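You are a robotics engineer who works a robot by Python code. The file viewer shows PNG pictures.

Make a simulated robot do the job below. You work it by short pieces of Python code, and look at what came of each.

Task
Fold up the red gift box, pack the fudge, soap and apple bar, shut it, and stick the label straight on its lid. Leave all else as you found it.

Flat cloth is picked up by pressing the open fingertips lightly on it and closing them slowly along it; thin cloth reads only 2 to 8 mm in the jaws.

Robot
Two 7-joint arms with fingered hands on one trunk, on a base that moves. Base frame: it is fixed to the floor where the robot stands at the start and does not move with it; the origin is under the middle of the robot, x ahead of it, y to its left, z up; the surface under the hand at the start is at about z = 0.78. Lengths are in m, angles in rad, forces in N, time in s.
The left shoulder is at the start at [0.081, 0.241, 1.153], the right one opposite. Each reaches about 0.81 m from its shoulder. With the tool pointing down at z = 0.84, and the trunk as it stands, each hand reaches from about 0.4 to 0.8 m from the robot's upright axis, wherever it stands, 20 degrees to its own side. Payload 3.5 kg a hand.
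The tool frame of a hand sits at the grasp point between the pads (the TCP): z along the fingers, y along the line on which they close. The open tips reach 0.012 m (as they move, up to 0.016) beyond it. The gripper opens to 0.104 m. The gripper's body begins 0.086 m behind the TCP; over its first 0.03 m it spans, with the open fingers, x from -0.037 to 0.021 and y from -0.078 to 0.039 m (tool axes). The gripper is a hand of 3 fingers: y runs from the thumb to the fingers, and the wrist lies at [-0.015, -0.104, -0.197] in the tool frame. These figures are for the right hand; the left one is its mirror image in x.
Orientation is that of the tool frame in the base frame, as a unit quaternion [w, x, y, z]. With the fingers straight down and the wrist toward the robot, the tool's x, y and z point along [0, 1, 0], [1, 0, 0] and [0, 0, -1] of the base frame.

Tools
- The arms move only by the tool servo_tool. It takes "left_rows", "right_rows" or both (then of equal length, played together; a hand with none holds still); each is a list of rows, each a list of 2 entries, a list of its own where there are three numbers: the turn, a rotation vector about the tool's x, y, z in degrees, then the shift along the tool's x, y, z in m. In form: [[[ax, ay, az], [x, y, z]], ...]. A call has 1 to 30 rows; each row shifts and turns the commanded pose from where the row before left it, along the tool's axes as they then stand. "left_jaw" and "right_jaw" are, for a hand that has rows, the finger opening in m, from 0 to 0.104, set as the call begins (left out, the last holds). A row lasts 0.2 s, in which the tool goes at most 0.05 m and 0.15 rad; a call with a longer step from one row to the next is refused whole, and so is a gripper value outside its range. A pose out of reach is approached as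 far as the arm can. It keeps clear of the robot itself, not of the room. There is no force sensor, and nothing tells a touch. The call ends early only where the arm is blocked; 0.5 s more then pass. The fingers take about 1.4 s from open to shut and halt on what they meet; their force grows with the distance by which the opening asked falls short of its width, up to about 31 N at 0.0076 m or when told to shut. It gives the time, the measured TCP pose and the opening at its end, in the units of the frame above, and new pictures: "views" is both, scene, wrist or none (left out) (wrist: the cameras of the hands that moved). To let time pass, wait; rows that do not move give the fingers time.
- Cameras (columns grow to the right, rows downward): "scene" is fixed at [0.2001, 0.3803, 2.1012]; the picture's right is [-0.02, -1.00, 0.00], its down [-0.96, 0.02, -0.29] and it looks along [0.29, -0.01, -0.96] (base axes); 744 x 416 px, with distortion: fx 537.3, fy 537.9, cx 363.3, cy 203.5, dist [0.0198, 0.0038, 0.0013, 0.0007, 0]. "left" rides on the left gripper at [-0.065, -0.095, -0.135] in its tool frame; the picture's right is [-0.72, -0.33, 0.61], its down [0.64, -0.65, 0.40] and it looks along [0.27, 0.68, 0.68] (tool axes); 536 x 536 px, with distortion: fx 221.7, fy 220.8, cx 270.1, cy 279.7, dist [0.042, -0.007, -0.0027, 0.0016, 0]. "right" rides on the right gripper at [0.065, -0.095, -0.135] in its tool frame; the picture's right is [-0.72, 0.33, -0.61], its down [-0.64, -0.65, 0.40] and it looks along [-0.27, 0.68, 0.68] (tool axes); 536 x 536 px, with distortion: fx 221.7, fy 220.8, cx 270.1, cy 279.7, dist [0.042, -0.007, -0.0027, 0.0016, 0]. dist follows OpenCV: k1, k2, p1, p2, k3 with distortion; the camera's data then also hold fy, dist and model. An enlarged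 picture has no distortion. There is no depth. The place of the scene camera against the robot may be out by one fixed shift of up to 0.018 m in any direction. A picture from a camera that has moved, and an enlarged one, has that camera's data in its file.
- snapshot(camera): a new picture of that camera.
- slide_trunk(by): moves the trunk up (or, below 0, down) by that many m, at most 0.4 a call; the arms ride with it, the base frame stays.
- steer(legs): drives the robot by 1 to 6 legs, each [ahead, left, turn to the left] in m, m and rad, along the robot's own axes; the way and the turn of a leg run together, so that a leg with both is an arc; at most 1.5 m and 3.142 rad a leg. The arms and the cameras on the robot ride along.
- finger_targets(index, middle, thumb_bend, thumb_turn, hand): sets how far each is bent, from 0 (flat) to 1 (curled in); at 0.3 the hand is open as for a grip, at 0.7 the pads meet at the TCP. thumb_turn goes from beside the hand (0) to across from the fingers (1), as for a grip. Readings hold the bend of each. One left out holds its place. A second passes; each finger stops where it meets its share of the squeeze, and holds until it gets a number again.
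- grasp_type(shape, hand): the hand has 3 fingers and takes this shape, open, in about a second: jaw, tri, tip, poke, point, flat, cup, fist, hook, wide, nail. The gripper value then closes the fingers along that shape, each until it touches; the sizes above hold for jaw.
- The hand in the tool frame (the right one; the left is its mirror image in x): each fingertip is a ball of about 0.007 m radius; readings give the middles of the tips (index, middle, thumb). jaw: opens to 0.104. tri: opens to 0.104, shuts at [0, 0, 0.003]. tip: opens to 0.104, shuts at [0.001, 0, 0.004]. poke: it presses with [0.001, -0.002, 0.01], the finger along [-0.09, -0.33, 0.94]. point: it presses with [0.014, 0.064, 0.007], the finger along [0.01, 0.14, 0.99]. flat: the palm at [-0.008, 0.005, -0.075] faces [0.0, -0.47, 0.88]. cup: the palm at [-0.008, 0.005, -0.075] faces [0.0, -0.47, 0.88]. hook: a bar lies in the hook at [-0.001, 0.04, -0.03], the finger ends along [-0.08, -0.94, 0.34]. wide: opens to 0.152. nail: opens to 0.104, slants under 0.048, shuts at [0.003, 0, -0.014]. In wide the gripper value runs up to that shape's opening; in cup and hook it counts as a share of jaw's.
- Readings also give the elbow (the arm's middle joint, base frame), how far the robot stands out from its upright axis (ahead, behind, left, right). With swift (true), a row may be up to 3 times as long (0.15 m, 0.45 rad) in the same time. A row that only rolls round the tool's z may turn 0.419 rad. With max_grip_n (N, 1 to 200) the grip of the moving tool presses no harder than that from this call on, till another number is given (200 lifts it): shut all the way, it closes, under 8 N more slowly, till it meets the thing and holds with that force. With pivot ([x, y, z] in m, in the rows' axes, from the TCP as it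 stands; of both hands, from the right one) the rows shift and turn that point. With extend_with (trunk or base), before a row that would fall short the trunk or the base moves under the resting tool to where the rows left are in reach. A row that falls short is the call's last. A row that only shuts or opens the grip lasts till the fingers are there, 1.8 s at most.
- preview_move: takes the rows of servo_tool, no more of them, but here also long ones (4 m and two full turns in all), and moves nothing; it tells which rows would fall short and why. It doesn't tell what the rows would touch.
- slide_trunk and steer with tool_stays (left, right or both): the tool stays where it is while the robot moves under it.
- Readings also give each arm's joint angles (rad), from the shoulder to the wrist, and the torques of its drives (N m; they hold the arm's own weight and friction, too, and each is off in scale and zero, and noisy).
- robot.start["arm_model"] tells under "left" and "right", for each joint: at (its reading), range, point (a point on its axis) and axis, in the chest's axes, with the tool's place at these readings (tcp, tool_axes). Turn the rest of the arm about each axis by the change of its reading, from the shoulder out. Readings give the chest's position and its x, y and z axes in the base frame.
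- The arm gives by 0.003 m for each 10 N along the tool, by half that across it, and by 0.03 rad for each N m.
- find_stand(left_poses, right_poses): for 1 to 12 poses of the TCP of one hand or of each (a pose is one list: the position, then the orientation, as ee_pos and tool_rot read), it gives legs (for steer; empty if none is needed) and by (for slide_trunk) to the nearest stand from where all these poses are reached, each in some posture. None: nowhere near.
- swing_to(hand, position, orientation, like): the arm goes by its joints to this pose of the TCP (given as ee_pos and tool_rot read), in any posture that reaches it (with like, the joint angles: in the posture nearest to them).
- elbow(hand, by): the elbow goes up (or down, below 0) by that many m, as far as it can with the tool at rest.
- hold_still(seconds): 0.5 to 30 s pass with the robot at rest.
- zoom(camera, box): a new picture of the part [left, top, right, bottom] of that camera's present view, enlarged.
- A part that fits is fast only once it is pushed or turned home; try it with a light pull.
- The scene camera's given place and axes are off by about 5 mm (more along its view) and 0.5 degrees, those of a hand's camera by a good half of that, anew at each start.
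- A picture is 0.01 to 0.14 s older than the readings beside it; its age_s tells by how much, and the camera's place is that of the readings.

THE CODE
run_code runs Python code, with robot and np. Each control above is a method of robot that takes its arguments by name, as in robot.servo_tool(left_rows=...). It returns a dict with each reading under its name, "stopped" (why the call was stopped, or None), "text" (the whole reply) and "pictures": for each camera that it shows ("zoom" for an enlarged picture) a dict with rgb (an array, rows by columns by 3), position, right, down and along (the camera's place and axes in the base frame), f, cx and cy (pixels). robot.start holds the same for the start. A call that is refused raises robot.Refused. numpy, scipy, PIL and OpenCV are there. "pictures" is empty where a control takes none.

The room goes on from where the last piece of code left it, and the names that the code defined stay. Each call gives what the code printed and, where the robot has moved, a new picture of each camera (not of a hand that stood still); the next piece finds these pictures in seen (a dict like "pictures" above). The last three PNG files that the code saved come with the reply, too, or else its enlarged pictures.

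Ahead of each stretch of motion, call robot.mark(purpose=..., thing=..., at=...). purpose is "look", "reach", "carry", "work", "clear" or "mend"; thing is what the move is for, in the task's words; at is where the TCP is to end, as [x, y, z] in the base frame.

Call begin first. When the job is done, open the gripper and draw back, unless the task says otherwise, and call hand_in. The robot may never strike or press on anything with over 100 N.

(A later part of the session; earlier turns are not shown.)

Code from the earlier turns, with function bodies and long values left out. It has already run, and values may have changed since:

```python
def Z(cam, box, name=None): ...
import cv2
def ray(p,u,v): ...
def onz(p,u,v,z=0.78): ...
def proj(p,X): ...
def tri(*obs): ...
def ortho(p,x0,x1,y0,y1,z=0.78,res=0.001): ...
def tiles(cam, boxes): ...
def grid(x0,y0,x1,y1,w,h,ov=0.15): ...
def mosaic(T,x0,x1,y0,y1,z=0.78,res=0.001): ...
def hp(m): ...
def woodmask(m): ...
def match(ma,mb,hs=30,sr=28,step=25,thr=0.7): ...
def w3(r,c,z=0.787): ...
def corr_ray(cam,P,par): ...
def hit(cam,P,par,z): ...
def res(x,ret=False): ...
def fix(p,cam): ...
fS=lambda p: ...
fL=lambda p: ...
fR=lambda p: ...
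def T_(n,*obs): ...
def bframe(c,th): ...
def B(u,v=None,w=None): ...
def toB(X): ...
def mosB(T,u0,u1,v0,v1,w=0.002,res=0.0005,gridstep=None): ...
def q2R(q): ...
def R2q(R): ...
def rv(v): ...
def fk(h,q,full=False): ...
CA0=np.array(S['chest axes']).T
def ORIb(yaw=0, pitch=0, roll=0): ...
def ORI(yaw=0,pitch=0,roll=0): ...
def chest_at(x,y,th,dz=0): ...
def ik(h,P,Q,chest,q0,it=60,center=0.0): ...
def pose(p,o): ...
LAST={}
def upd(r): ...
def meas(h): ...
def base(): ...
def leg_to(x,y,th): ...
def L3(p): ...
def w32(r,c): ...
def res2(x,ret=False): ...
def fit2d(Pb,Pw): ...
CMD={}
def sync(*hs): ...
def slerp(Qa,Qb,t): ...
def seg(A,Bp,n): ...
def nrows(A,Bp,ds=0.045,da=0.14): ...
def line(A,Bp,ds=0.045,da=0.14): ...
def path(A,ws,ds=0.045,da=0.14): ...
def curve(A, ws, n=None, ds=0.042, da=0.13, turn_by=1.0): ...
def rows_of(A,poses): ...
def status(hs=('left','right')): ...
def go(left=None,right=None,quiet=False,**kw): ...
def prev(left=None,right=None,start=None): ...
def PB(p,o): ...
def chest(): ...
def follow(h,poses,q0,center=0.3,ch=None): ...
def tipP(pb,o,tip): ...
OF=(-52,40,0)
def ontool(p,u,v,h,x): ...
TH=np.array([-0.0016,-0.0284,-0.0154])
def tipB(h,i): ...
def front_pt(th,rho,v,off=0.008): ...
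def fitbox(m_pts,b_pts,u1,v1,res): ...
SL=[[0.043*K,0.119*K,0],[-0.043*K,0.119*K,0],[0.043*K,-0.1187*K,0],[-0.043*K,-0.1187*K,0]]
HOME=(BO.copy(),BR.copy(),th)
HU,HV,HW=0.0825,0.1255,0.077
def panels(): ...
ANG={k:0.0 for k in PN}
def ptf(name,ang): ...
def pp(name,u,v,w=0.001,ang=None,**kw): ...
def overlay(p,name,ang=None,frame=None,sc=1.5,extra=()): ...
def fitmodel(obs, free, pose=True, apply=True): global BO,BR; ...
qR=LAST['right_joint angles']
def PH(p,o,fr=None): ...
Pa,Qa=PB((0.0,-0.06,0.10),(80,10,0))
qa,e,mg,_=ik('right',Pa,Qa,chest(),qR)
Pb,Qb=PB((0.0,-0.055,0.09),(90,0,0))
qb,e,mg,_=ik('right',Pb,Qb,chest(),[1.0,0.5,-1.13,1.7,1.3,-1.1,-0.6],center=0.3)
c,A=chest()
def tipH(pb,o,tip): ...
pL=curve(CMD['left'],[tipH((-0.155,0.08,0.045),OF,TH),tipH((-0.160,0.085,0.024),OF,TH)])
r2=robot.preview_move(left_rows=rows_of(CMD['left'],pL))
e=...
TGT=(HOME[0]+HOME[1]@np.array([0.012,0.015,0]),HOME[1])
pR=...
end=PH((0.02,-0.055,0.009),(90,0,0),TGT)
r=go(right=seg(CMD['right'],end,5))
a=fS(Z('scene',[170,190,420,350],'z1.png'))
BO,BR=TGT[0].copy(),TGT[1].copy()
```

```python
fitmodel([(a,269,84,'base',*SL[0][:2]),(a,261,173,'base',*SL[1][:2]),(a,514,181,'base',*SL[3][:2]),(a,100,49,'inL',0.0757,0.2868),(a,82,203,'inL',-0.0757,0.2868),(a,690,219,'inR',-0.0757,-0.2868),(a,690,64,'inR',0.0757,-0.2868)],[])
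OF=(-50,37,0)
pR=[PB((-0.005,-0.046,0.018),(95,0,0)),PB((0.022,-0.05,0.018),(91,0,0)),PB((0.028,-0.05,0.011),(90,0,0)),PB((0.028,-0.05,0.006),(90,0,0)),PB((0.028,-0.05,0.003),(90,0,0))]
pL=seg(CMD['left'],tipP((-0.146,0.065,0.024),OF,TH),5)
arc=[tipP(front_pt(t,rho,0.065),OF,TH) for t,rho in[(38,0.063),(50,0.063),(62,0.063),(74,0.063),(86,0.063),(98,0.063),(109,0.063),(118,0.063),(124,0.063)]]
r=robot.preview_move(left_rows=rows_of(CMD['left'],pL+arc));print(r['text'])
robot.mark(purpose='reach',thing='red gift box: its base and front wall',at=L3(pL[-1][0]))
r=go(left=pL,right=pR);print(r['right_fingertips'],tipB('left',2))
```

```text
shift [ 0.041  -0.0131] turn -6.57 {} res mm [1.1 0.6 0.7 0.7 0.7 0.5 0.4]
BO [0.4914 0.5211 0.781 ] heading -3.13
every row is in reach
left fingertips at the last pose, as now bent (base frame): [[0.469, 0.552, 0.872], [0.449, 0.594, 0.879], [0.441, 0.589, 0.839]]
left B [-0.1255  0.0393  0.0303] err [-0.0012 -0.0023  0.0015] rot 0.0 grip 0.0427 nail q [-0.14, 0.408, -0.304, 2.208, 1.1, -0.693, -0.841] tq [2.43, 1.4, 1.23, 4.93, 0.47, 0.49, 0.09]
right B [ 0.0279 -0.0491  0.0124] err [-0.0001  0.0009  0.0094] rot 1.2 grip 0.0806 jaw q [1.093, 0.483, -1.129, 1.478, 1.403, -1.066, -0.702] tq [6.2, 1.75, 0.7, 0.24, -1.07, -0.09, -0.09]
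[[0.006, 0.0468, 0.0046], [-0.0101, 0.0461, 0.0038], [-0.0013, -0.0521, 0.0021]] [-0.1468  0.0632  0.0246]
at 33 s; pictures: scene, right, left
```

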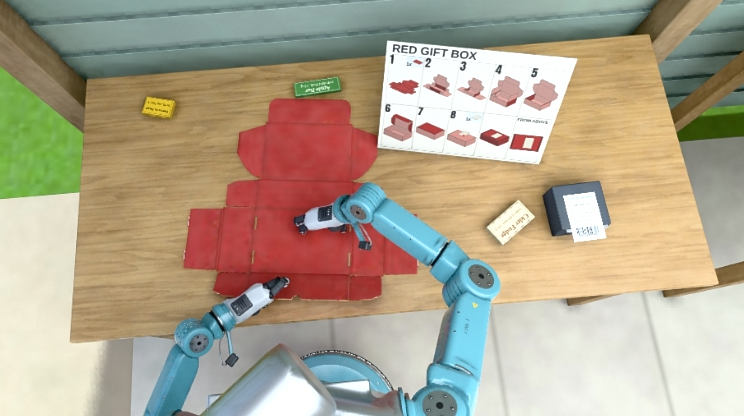

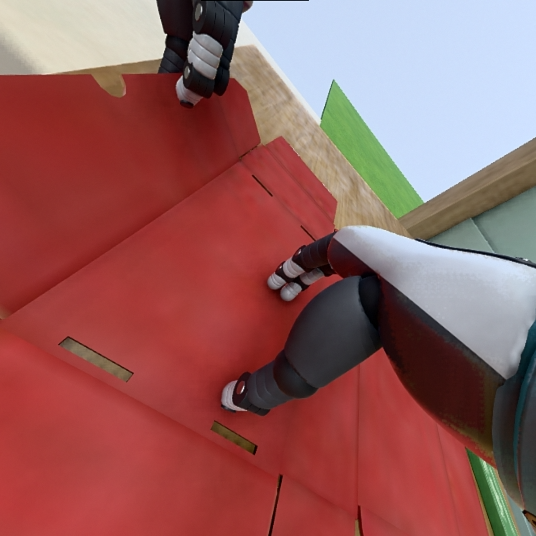

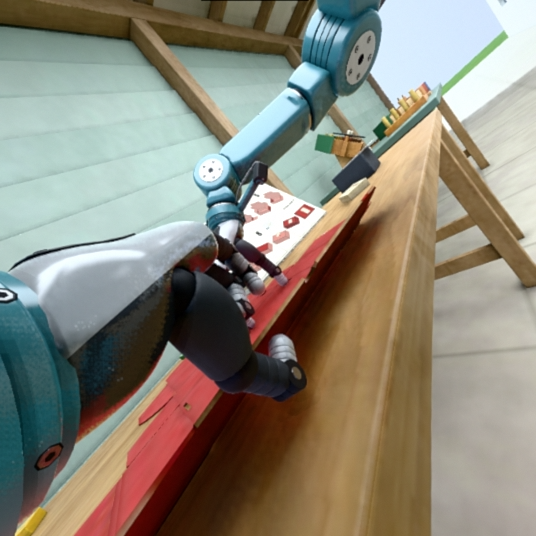

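```python
robot.mark(purpose='work',thing='red gift box: fold the front wall up',at=L3(arc[-1][0]))
def slotpx(p):
    # centre of the visible left slots / tabs against the model: returns the shift in the box frame
    m=mosB([p],-0.07,0.07,0.10,0.14,res=0.0005);h=cv2.cvtColor(m,cv2.COLOR_RGB2HSV)
    k=((h[...,0]>10)&(h[...,0]<35)).astype(np.uint8);n,lab,stt,cen=cv2.connectedComponentsWithStats(k)
    return [(round(0.07-cen[i][1]*0.0005,4),round(0.14-cen[i][0]*0.0005,4),int(stt[i][4])) for i in range(1,n) if stt[i][4]>100]
print(slotpx(fS(Z('scene',[220,190,320,280]))))
r=go(left=arc[:5])
sl=slotpx(fS(Z('scene',[220,190,320,280])));print(sl)
if sl and abs(max(s[0] for s in sl)-0.0433)<0.005:
    r=go(left=arc[5:]);print(slotpx(fS(Z('scene',[220,190,320,280]))))
status(('right',));print(tipB('left',2),LAST['left_fingertips'])
a=fS(Z('scene',[170,190,420,350]));ANG['front']=124;overlay(a,'z1.png')
b=fR(Z('right',[0,0,400,536]));overlay(b,'z2.png')
```

```text
[(np.float64(0.043), np.float64(0.12), 471), (np.float64(-0.0435), np.float64(0.12), 462)]
left B [-0.0735  0.0389  0.07  ] err [-0.0004 -0.0026  0.0019] rot 0.2 grip 0.0428 nail q [0.07, 0.358, -0.298, 2.187, 1.023, -0.834, -0.658] tq [5.92, -0.21, 2.43, 5.39, 0.31, 1.61, -0.01]
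[(np.float64(0.0476), np.float64(0.1214), 491), (np.float64(-0.0365), np.float64(0.1227), 394)]
left B [-0.0324  0.0403  0.0661] err [-0.0002 -0.0012  0.0036] rot 0.1 grip 0.0428 nail q [0.195, 0.319, -0.314, 2.039, 1.065, -0.84, -0.702] tq [6.51, 1.0, 2.65, 4.09, -0.25, 0.98, -0.07]
[(np.float64(0.0476), np.float64(0.1214), 489)]
right B [ 0.0309 -0.0479  0.0122] err [0.0029 0.0021 0.0092] rot 1.0 grip 0.079 jaw q [1.098, 0.48, -1.133, 1.475, 1.391, -1.068, -0.686] tq [5.28, 1.54, -0.49, 0.76, -0.33, -1.21, -0.12]
[-0.054   0.064   0.0618] [[-0.001, 0.0285, -0.0141], [0.0088, -0.0037, -0.0468], [-0.0013, -0.0282, -0.0158]]
at 36 s; pictures: scene, left, z1.png, z2.png
```

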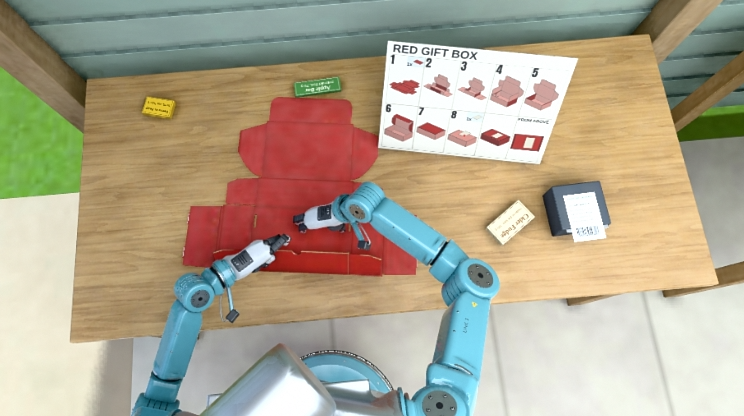

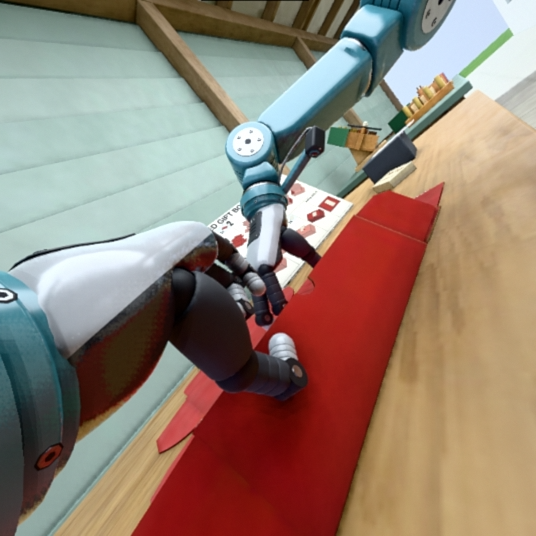

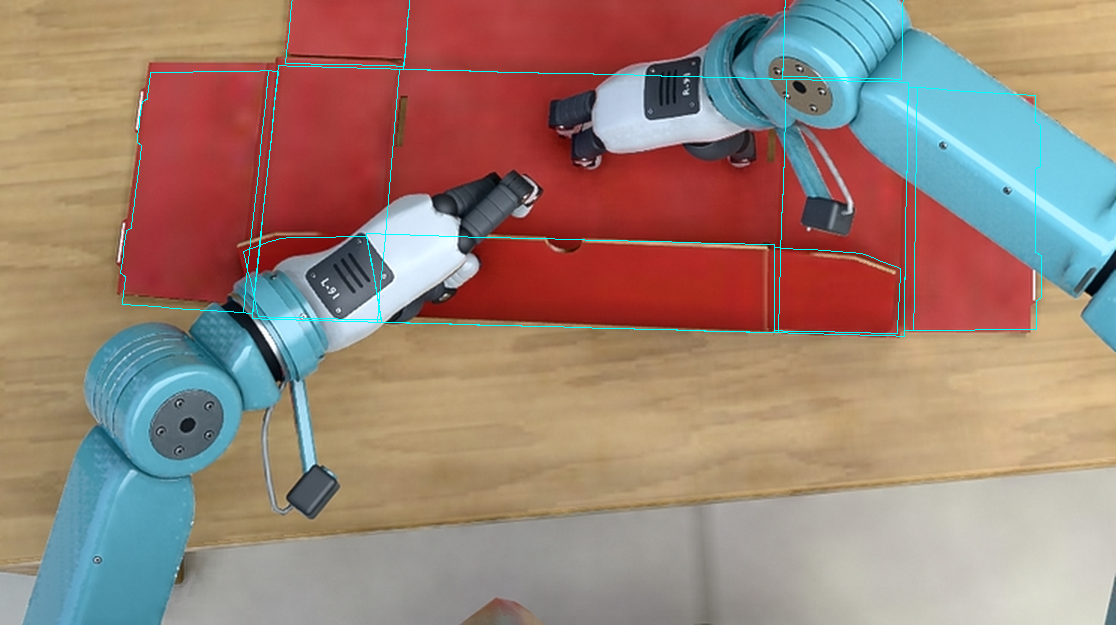

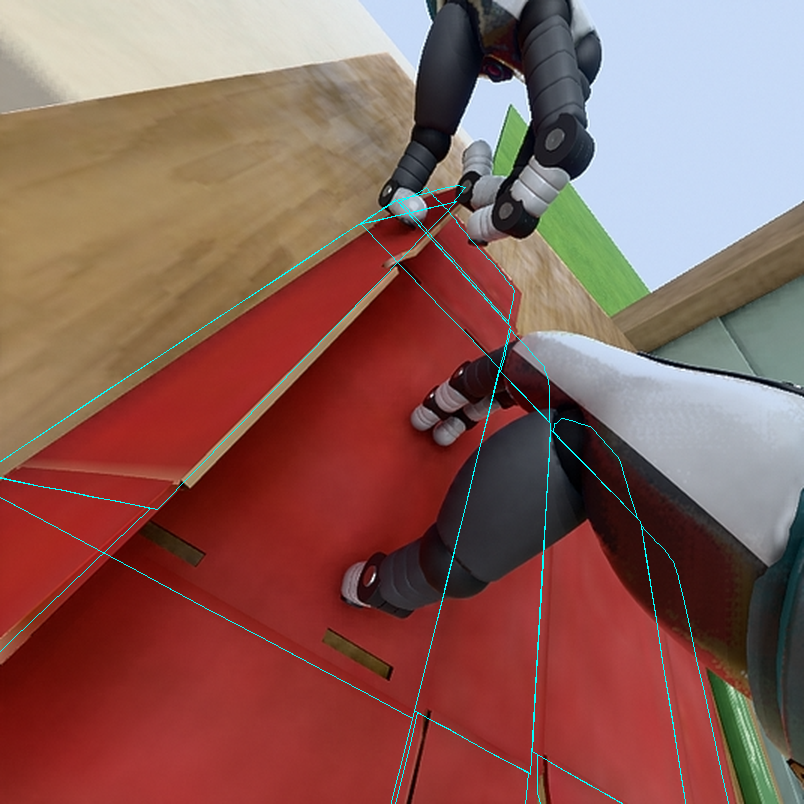

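```python
fitmodel([(a,269,81,'base',*SL[0][:2]),(a,514,96,'base',*SL[2][:2]),(a,100,42,'inL',0.0757,0.2868),(a,79,196,'inL',-0.0757,0.2868),(a,687,221,'inR',-0.0757,-0.2868),(a,511,164,'front',-0.1595,-0.123),(b,122,323,'front',-0.1595,-0.123),(b,238,436,'base',*SL[2][:2])],['front'])
pL=[tipP(front_pt(t,0.063,0.065),OF,TH) for t in(108,92,76,62)]
robot.mark(purpose='clear',thing='red gift box: let the front wall go',at=L3(pL[-1][0]))
r=go(left=pL)
a=fS(Z('scene',[170,190,420,350]));ANG['front']=88;overlay(a,'z1.png')
b=fR(Z('right',[0,0,400,536]));overlay(b,'z2.png')
```

```text
shift [0.0021 0.0029] turn -0.89 {'front': 123.4} res mm [2.  4.5 0.6 1.1 0.9 1.  2.4 4. ]
BO [0.4936 0.5239 0.781 ] heading -4.01
left B [-0.0981  0.0396  0.0582] err [-0.0007 -0.0019  0.0005] rot 0.3 grip 0.042 nail q [-0.009, 0.405, -0.291, 2.21, 1.087, -0.785, -0.733] tq [3.16, 1.8, 1.63, 4.81, 0.37, 0.52, 0.1]
at 37 s; pictures: scene, left, z1.png, z2.png
```

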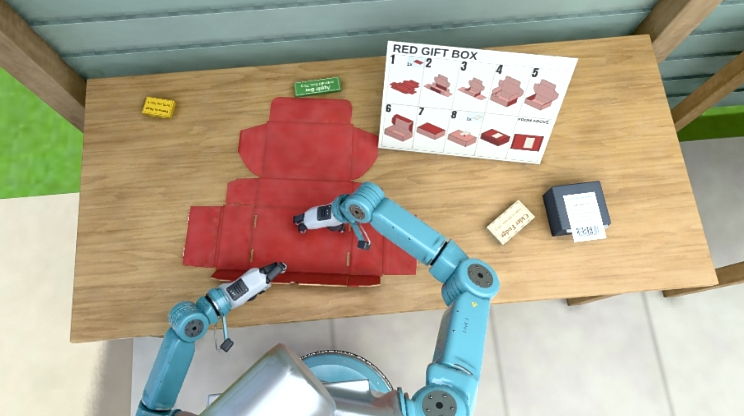

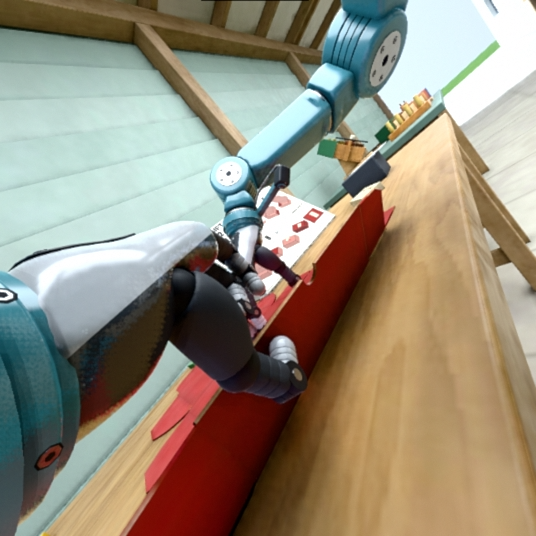

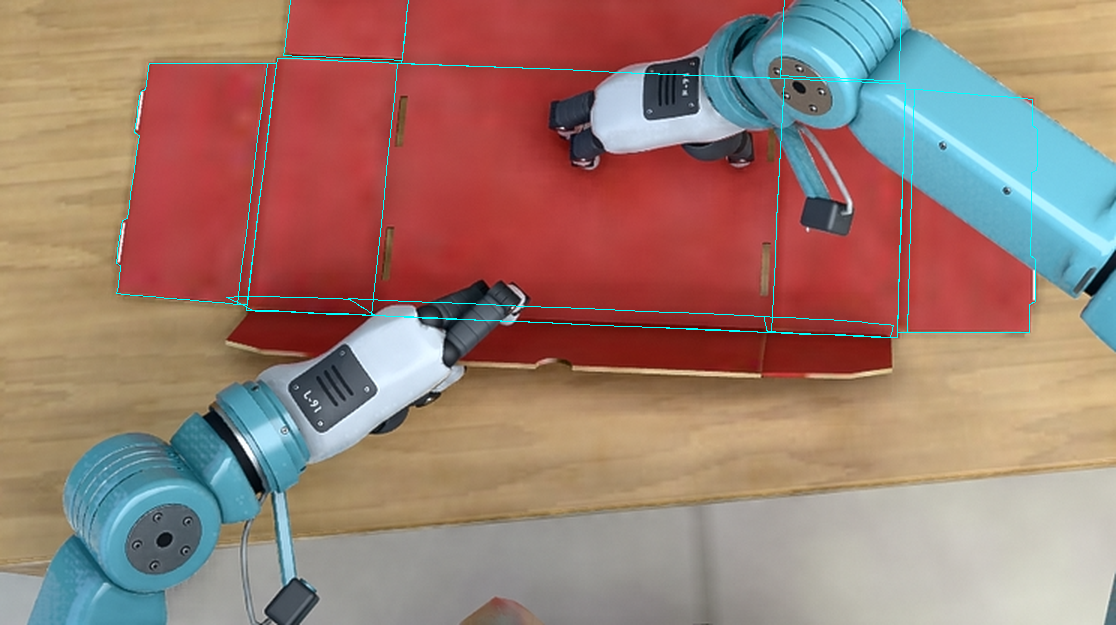

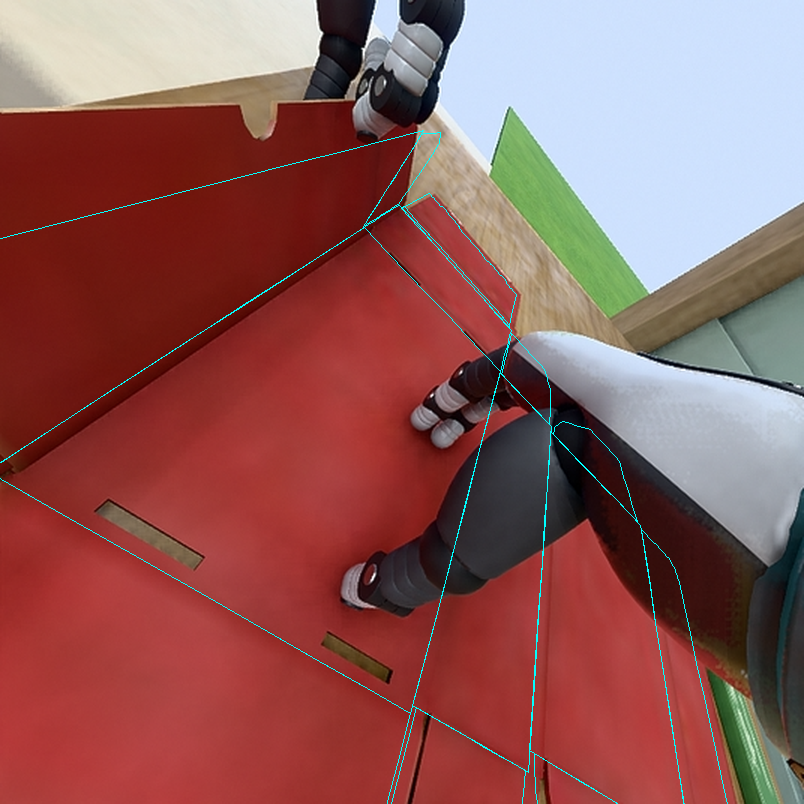

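```python
ANG['front']=62
fitmodel([(a,268,81,'base',*SL[0][:2]),(a,259,169,'base',*SL[1][:2]),(a,510,179,'base',*SL[3][:2]),(a,100,42,'inL',0.0757,0.2868),(a,79,196,'inL',-0.0757,0.2868),(a,687,221,'inR',-0.0757,-0.2868),(a,507,250,'front',-0.1595,-0.123),(a,594,247,'feR',-0.142,-0.2),(a,151,228,'feL',-0.142,0.2)],['front'])
overlay(b,'z1.png')
t=tipB('left',2);d=t-np.array([-HU,0,0.001]);th_=np.radians(ANG['front']);print(t,'thumb centre behind the mid plane by',-(d[0]*np.sin(th_)+d[2]*np.cos(th_)))
c=Z('left',[255,310,335,410],'z2.png');d=Z('right',[0,280,160,400],'z3.png')
```

```text
shift [ 0.0004 -0.0006] turn 0.04 {'front': 61.5} res mm [0.5 0.6 0.7 0.3 0.6 0.2 1.  0.8 0.5]
BO [0.494  0.5233 0.781 ] heading -3.97
[-0.1203  0.064   0.052 ] thumb centre behind the mid plane by 0.008824801380293193
at 37 s; pictures: z1.png, z2.png, z3.png
```

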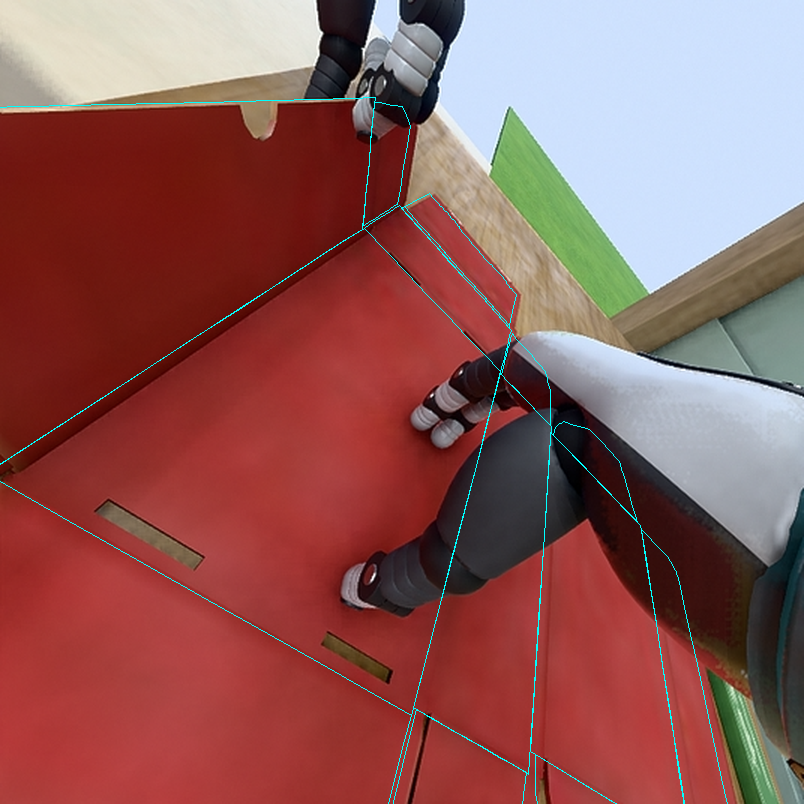

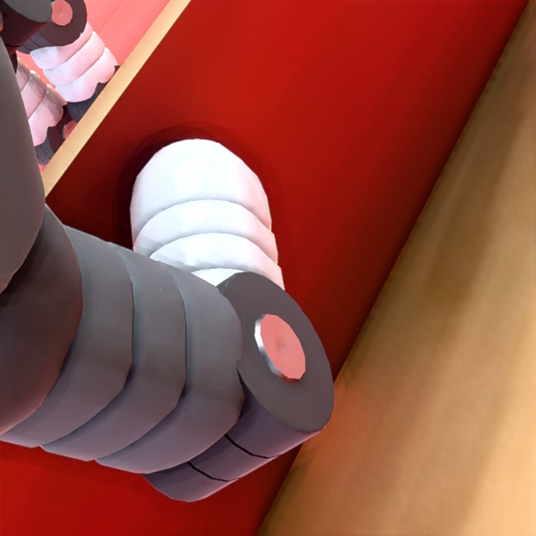

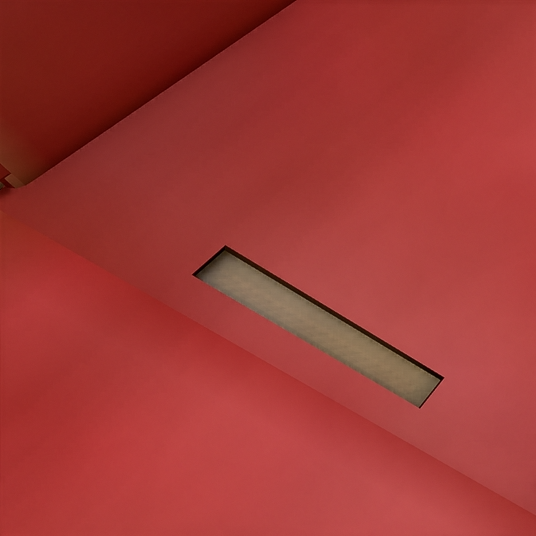

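```python
def OFt(t):
    k=np.clip((t-90)/75,0,1);return (-50+25*k,37-21*k,0)
def fp(t): return tipP(front_pt(t,0.063,0.065+0.012*np.clip((t-90)/60,0,1)),OFt(t),TH)
rest=[fp(t) for t in(135,146,156,164,170)]
first=[fp(t) for t in(76,90,102,113,124)]
print(robot.preview_move(left_rows=rows_of(CMD['left'],first+rest))['text'])
robot.mark(purpose='work',thing='red gift box: crease the front wall right over',at=L3(rest[-1][0]))
r=go(left=first)
for dt in(0.5,0.5,3,6,10):
    r=upd(robot.hold_still(seconds=dt));print(r['t'],r['left_joint torques'],tipB('left',2),r['left_fingertips'][2])
```

```text
every row is in reach
left fingertips at the last pose, as now bent (base frame): [[0.525, 0.575, 0.816], [0.495, 0.603, 0.839], [0.477, 0.602, 0.8]]
left B [-0.0288  0.0525  0.059 ] err [-0.0011 -0.0004  0.0019] rot 0.4 grip 0.0422 nail q [0.192, 0.223, -0.304, 2.124, 0.66, -1.004, -0.396] tq [6.33, 0.0, 2.43, 3.88, -0.46, 0.81, -0.06]
38.9 [6.27, 0.05, 2.18, 3.85, -0.38, 0.85, -0.06] [-0.0541  0.0717  0.0596] [-0.0011, -0.0278, -0.015]
39.4 [6.18, 0.24, 1.92, 3.96, -0.28, 0.89, -0.08] [-0.0547  0.0731  0.0593] [-0.0003, -0.0292, -0.0153]
42.4 [5.76, -0.01, 1.16, 4.0, 0.13, 0.64, 0.07] [-0.0563  0.072   0.0577] [-0.0021, -0.0291, -0.0148]
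48.4 [6.05, -0.13, 1.58, 4.21, 0.17, 0.93, 0.0] [-0.0556  0.0726  0.0576] [-0.0009, -0.0291, -0.015]
58.4 [5.64, 0.06, 1.48, 3.81, -0.02, 0.7, 0.0] [-0.0565  0.0699  0.0582] [-0.0035, -0.0281, -0.0149]
at 58 s; pictures: scene, left
```

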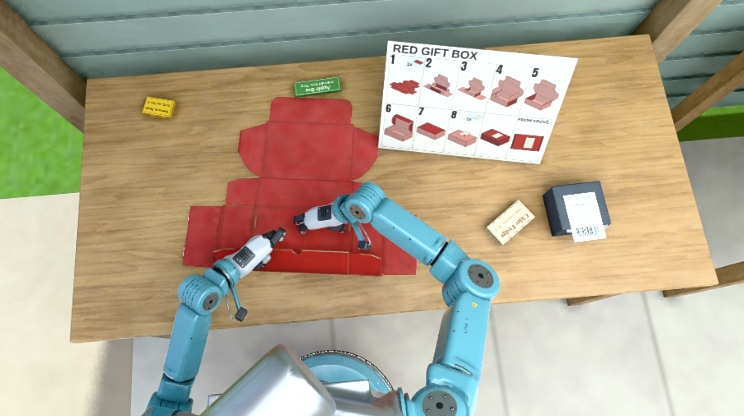

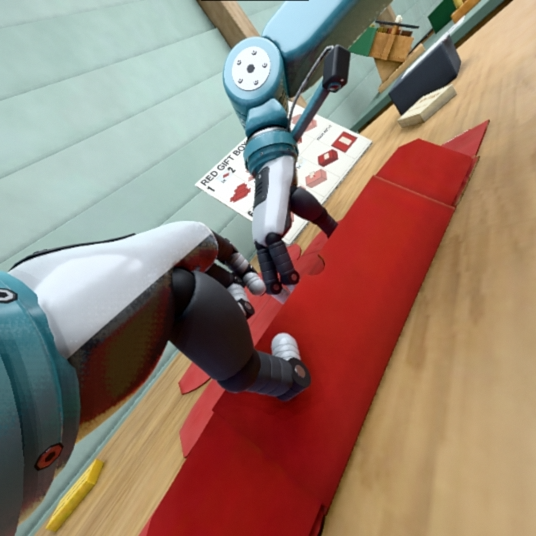

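```python
pL=[fp(t) for t in(108,92,76)]
robot.mark(purpose='look',thing='red gift box: test how far the held crease has set',at=L3(pL[-1][0]))
r=go(left=pL)
a=fS(Z('scene',[170,190,420,350]));ANG['front']=76;overlay(a,'z1.png')
b=fR(Z('right',[0,0,400,536]));overlay(b,'z2.png')
```

```text
left B [-0.0837  0.0416  0.066 ] err [0.0001 0.     0.001 ] rot 0.3 grip 0.0429 nail q [0.047, 0.389, -0.293, 2.194, 1.063, -0.815, -0.688] tq [3.7, 1.46, 1.4, 4.83, 0.35, 0.69, 0.08]
at 60 s; pictures: scene, left, z1.png, z2.png
```

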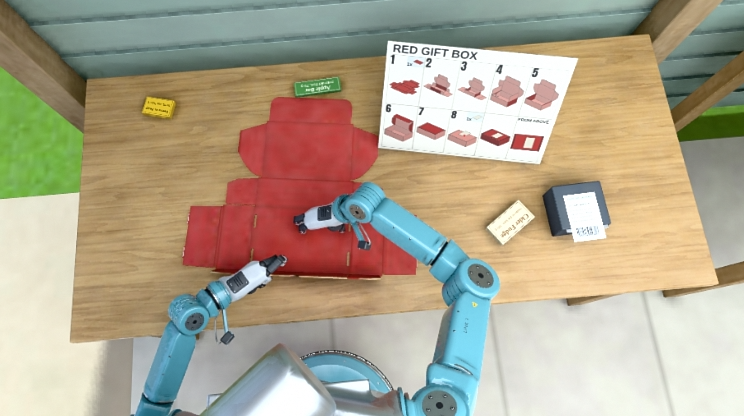

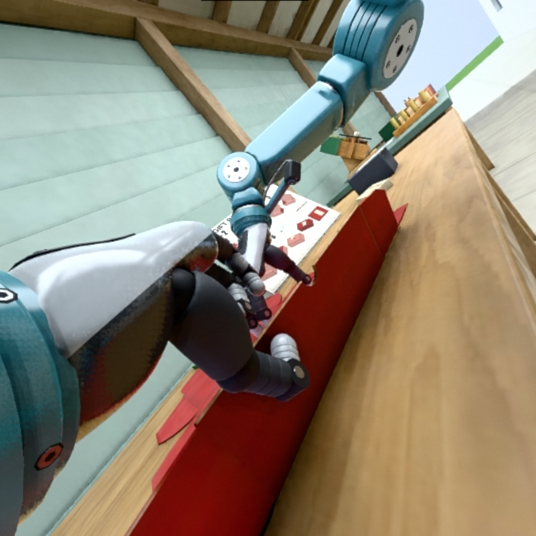

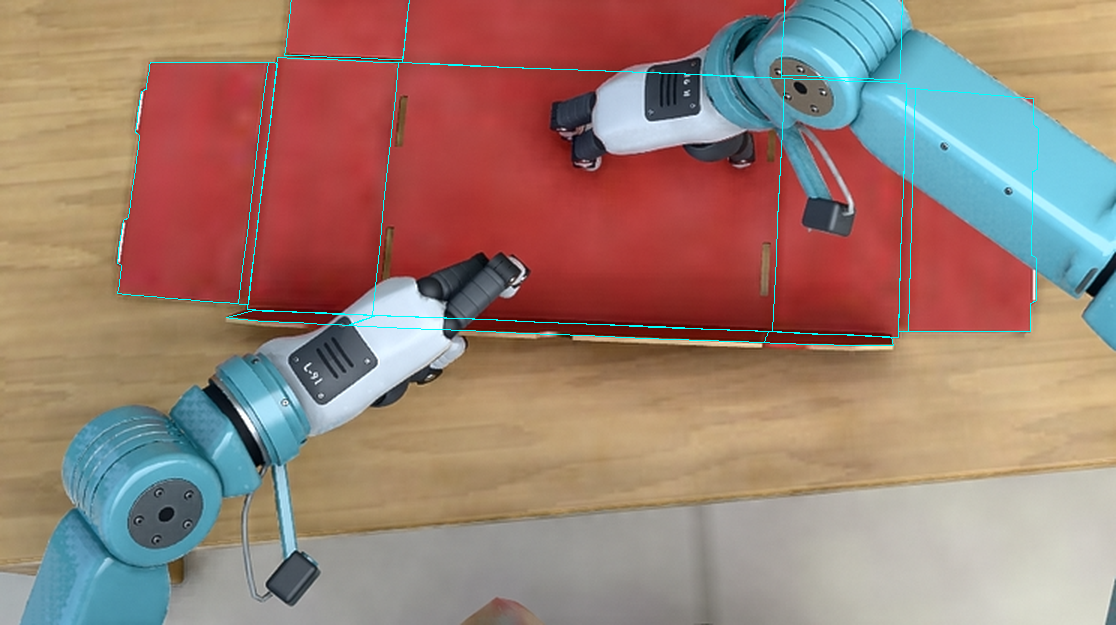

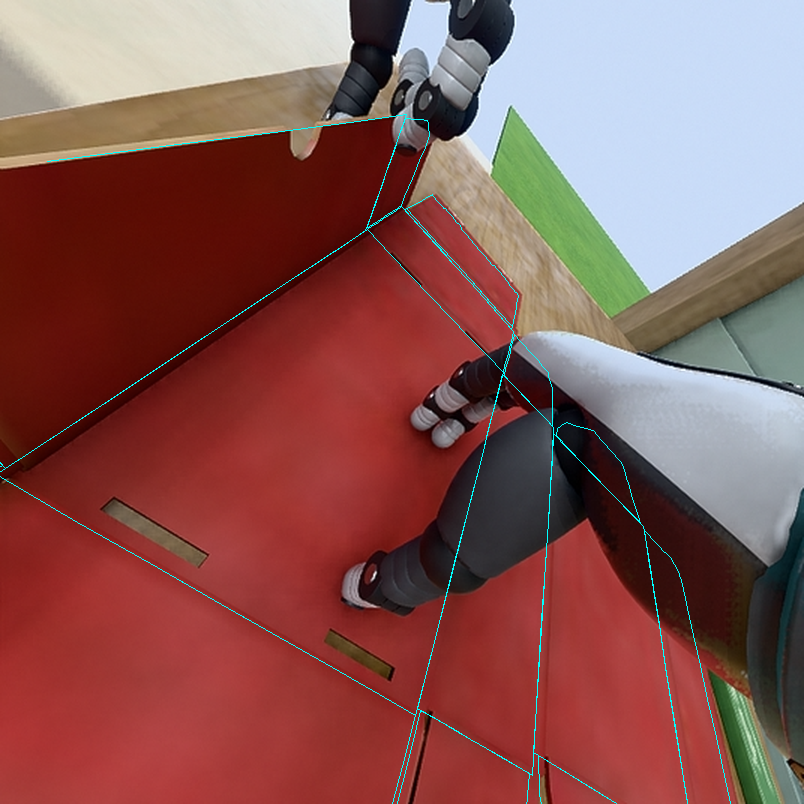

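```python
robot.mark(purpose='work',thing='red gift box: crease the front wall right over',at=L3(fp(172)[0]))
r=go(left=[fp(t) for t in(92,108,122,134,144,150)]);print(tipB('left',2),LAST['left_fingertips'][2])
e=np.linalg.norm(meas('left')[0]-CMD['left'][0])
if e<0.005 and LAST['left_grip_width']<0.046:
    r=go(left=[fp(t) for t in(158,165,171)]);print(tipB('left',2),LAST['left_fingertips'][2])
a=fS(Z('scene',[170,190,420,350]));ANG['front']=171;overlay(a,'z1.png')
b=fR(Z('right',[0,0,400,536]));overlay(b,'z2.png')
```

```text
left B [-0.007   0.0607  0.0425] err [-0.0036 -0.0017  0.0077] rot 0.7 grip 0.0418 nail q [0.295, 0.22, -0.403, 2.063, 0.407, -1.084, -0.117] tq [5.8, 1.68, 3.01, 0.1, -1.89, 0.18, -0.3]
[-0.036   0.0732  0.0477] [-0.0033, -0.0277, -0.0157]
at 61 s; pictures: scene, left, z1.png, z2.png
```

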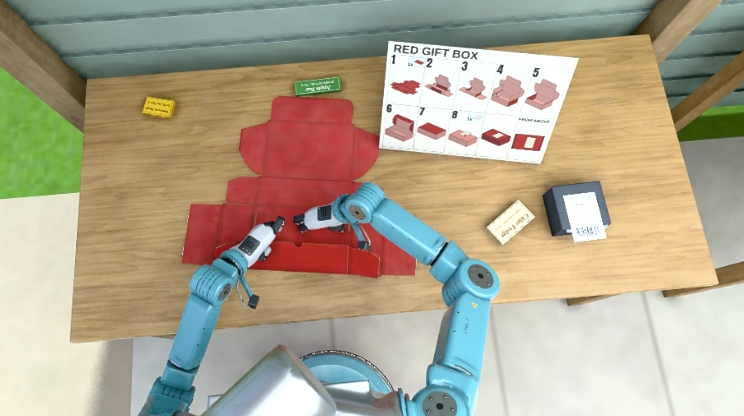

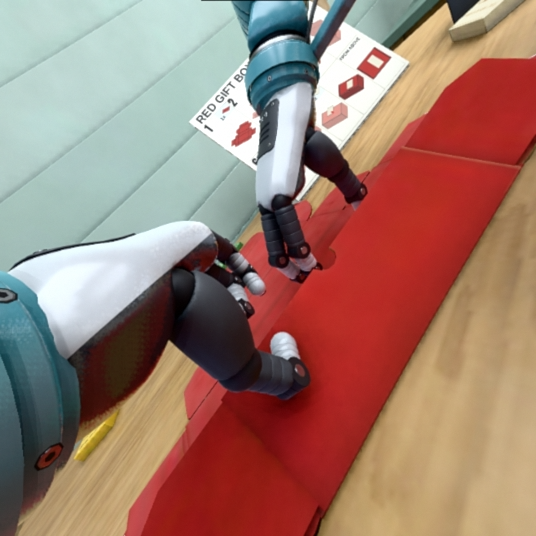

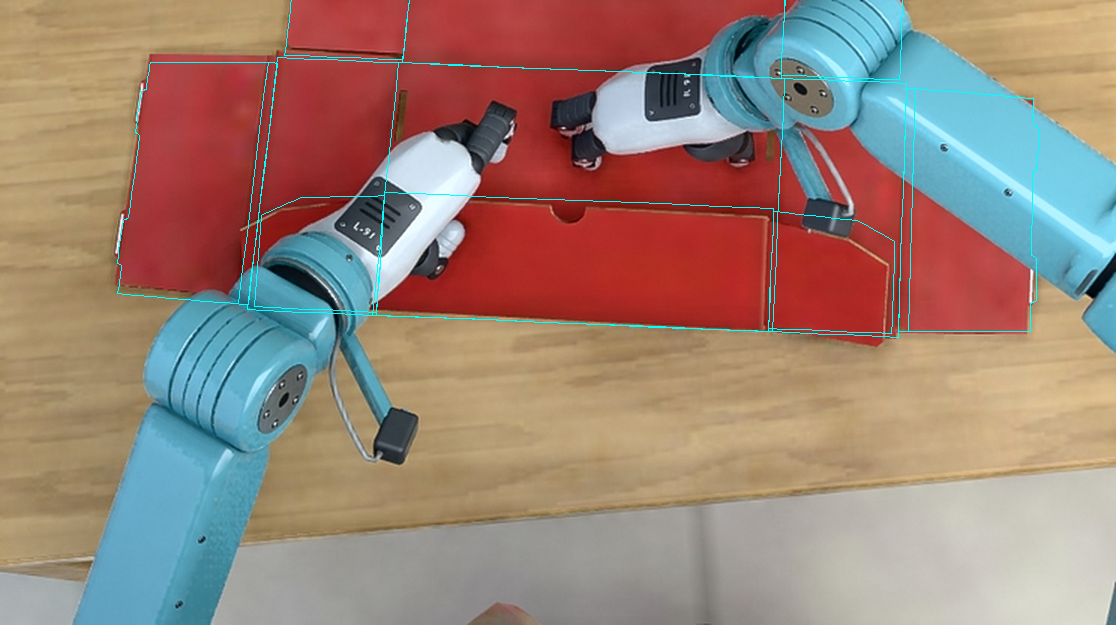

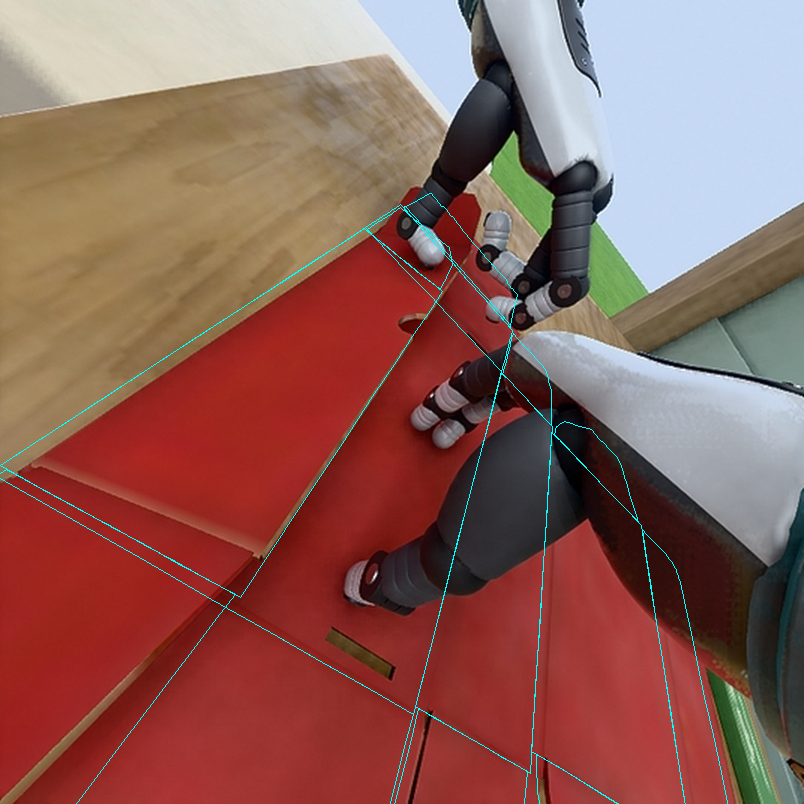

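```python
ANG['front']=140
fitmodel([(a,269,77,'base',*SL[0][:2]),(a,100,37,'inL',0.0757,0.2868),(a,77,191,'inL',-0.0757,0.2868),(a,687,221,'inR',-0.0757,-0.2868),(a,512,144,'front',-0.1595,-0.123),(b,174,371,'front',-0.1595,-0.123),(a,593,176,'feR',-0.142,-0.2),(a,588,226,'feR',-0.0845,-0.2)],['front','feR'])
pL=[fp(t) for t in(132,114,96,78,62,50)]
robot.mark(purpose='clear',thing='red gift box: let the front wall go',at=L3(pL[-1][0]))
r=go(left=pL)
a=fS(Z('scene',[170,190,420,350]));ANG['front']=66;ANG['feR']=0;overlay(a,'z1.png')
b=fR(Z('right',[0,0,400,536]));overlay(b,'z2.png')
```

```text
shift [0.0035 0.0014] turn -0.32 {'front': 142.7, 'feR': -14.1} res mm [2.2 0.5 0.8 2.8 0.8 3.9 2.3 3.5]
BO [0.4976 0.5245 0.781 ] heading -4.29
left B [-0.1095  0.0417  0.0511] err [-0.0022  0.0002  0.0022] rot 0.4 grip 0.0427 nail q [0.026, 0.579, -0.422, 2.208, 1.089, -0.595, -0.642] tq [1.65, 3.94, 2.19, 1.17, -0.62, -0.24, 0.05]
at 63 s; pictures: scene, left, z1.png, z2.png
```

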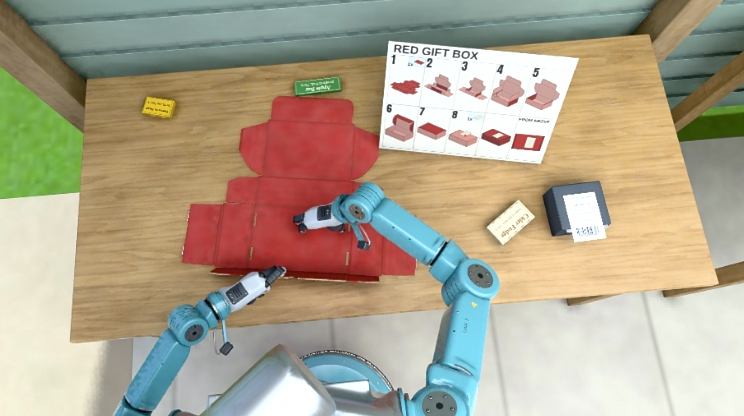

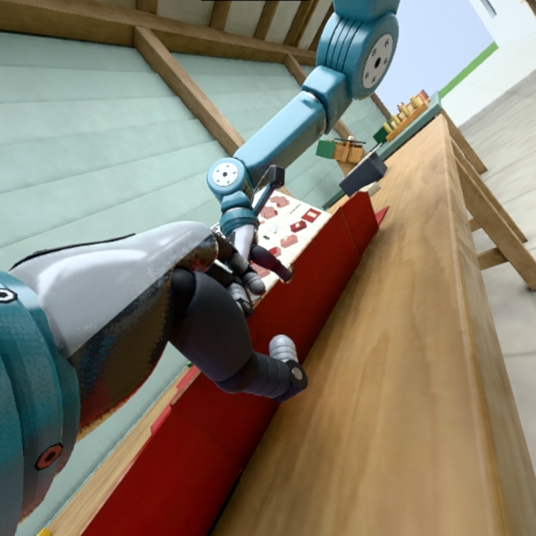

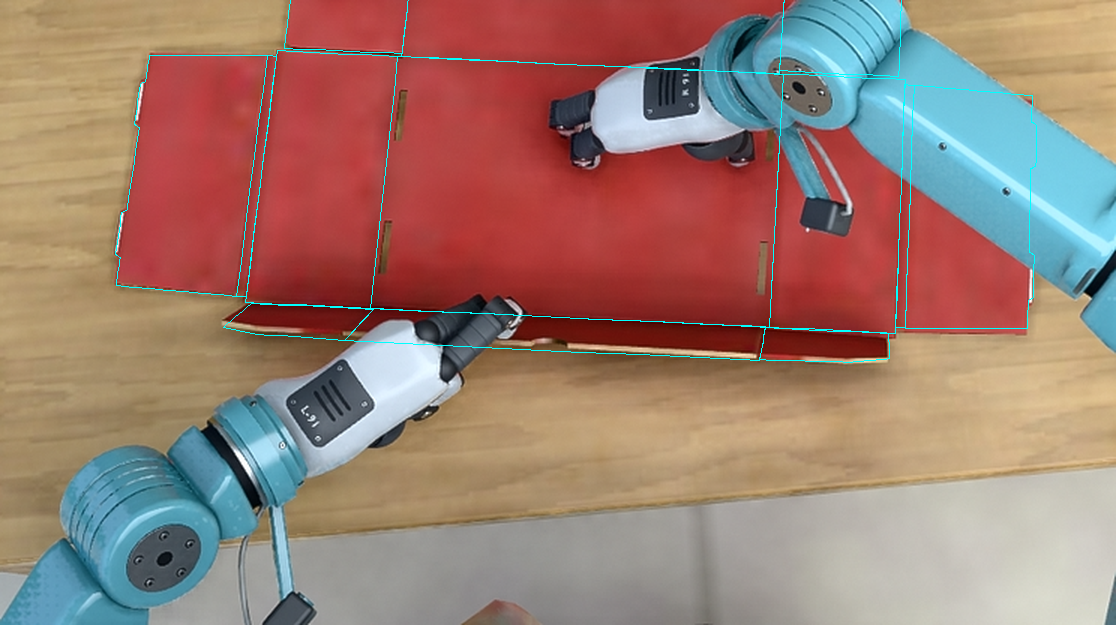

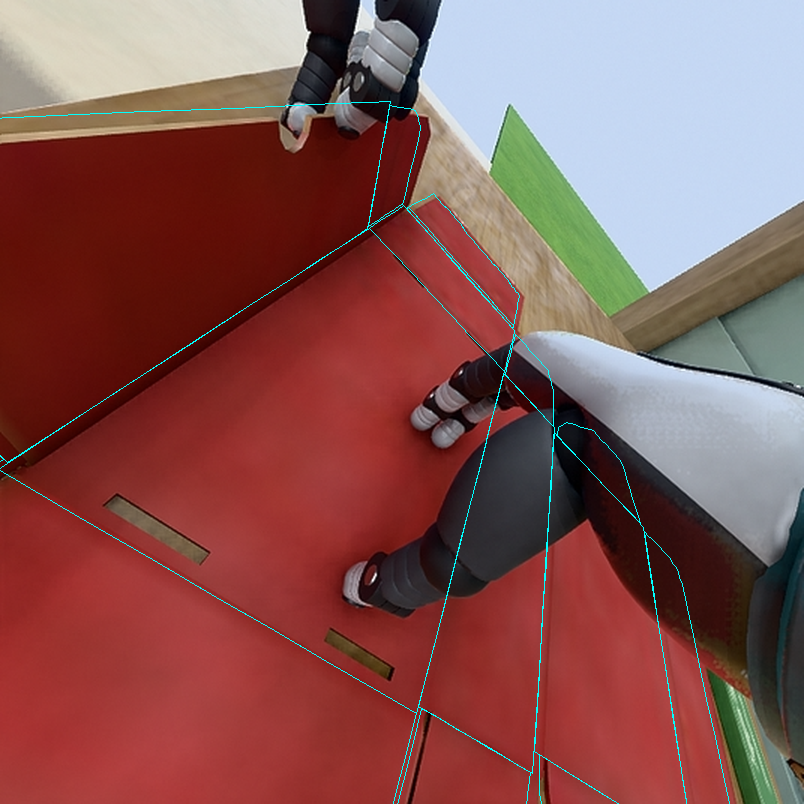

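```python
FREE={'left':[([-0.503,0.668,1.061,2.4,1.18,-1.485,-0.009],[-0.55,6.5,3.75,1.68,0.02,0.51,0.055]),
([-0.616,0.209,-0.188,2.4,1.183,-0.667,-1.241],[-2.41,-0.55,-0.54,4.76,0.51,0.11,0.09]),
([-0.469,0.213,-0.293,2.204,1.197,-0.572,-1.281],[-1.9,-0.28,-0.08,5.28,0.57,0.13,0.02]),
([-0.34,0.274,-0.295,2.417,0.892,-0.703,-0.791],[0.0,0.29,0.3,5.0,0.45,0.5,0.09]),
([-0.475,0.468,-0.311,2.354,1.141,-0.447,-1.019],[-1.4,1.2,0.77,5.2,0.33,0.33,0.09]),
([-0.14,0.408,-0.304,2.208,1.1,-0.693,-0.841],[2.43,1.4,1.23,4.93,0.47,0.49,0.09])],
'right':[([1.534,-0.026,-1.33,1.754,-2.414,1.887,-1.613],[12.5,-1.05,5.7,1.68,-0.58,-0.14,0.02]),
([1.997,0.459,-2.548,1.883,-2.372,-0.173,-2.478],[12.73,-0.77,4.43,0.36,0.18,-0.54,-0.02]),
([2.187,0.559,-2.499,1.95,-2.531,-0.08,-2.079],[12.84,-1.23,4.72,-0.69,0.0,-0.52,0.07]),
([1.199,0.579,-1.117,1.742,1.422,-1.175,-0.464],[12.24,1.19,5.9,2.6,0.38,0.41,-0.04])]}
def gbasis(h,q,A=None):
    A=CA0 if A is None else A
    P,Q,pts,axs=fk(h,q,True);g=A.T@np.array([0,0,9.81])
    ms=[(pts[2]*0.5+pts[3]*0.5,3),(pts[3],4),(pts[3]*0.5+pts[5]*0.5,5),(pts[5],6),(P+Q@np.array([0,-0.02,-0.09]),7)]
    return np.array([[np.cross(axs[j],c-pts[j])@g if j<n else 0 for c,n in ms] for j in range(7)])
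sig=np.array([0.4,0.4,0.3,0.25,0.08,0.08,0.05])
from scipy.optimize import nnls
Ab=np.vstack([gbasis(h,q)/sig[:,None] for h in FREE for q,t in FREE[h]]);yb=np.concatenate([np.array(t)/sig for h in FREE for q,t in FREE[h]])
MASS=nnls(Ab,yb)[0];print(MASS,np.abs((Ab@MASS-yb).reshape(-1,7)).mean(0)*sig)
def force(h,q,tq,tip,A=None):
    A=chest()[1] if A is None else A
    P,Q,pts,axs=fk(h,q,True);X=P+Q@np.array(tip)
    off=np.mean([np.array(t)-gbasis(h,qq)@MASS for qq,t in FREE[h]],0)
    J=np.cross(axs,X-pts);d=np.array(tq)-gbasis(h,q,A)@MASS-off
    F=np.linalg.lstsq(J/sig[:,None],d/sig,rcond=None)[0]
    return (A@F)@BR
for n,q,t in[('65 first',[-0.157,0.223,-0.295,2.311,0.871,-0.771,-0.719],[3.32,-1.15,0.47,5.56,0.52,1.25,-0.03]),
 ('86 first',[0.07,0.358,-0.298,2.187,1.023,-0.834,-0.658],[5.92,-0.21,2.43,5.39,0.31,1.61,-0.01]),
 ('124 first',[0.195,0.319,-0.314,2.039,1.065,-0.84,-0.702],[6.51,1.0,2.65,4.09,-0.25,0.98,-0.07]),
 ('62 back',[-0.009,0.405,-0.291,2.21,1.087,-0.785,-0.733],[3.16,1.8,1.63,4.81,0.37,0.52,0.1]),
 ('124 2nd',[0.192,0.223,-0.304,2.124,0.66,-1.004,-0.396],[6.33,0.0,2.43,3.88,-0.46,0.81,-0.06]),
 ('124 late',[0.192,0.223,-0.304,2.124,0.66,-1.004,-0.396],[5.8,0.0,1.4,4.0,0.09,0.76,0.02]),
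 ('76 back',[0.047,0.389,-0.293,2.194,1.063,-0.815,-0.688],[3.7,1.46,1.4,4.83,0.35,0.69,0.08]),
 ('143',[0.295,0.22,-0.403,2.063,0.407,-1.084,-0.117],[5.8,1.68,3.01,0.1,-1.89,0.18,-0.3]),
 ('now',LAST['left_joint angles'],LAST['left_joint torques'])]:
    print(n,force('left',q,t,TH).round(1))
print('right',force('right',LAST['right_joint angles'],LAST['right_joint torques'],[0,0,0]))
print([tipB('left',i) for i in range(3)])
```

```text
[0.     2.472  0.     1.0937 0.6127] [0.2695 0.3666 0.1812 0.3152 0.058  0.0597 0.0294]
65 first [ 4.1 -1.7  1.4]
86 first [ 5.3 -1.5  1.9]
124 first [ 4.   1.  -1.5]
62 back [-0.5  0.6  0.2]
124 2nd [ 3.3  1.9 -1.6]
124 late [ 2.2 -0.4 -1.6]
76 back [ 0.7 -0.5 -0.2]
143 [  9.5   3.9 -11.5]
now [ 1.4  1.3 -7.9]
right [ -2.9721  -1.1383 -15.261 ]
[array([-0.1013,  0.0302,  0.0796]), array([-0.1227,  0.0711,  0.0878]), array([-0.1309,  0.0661,  0.045 ])]
at 63 s; pictures: none, as the robot has not moved
```

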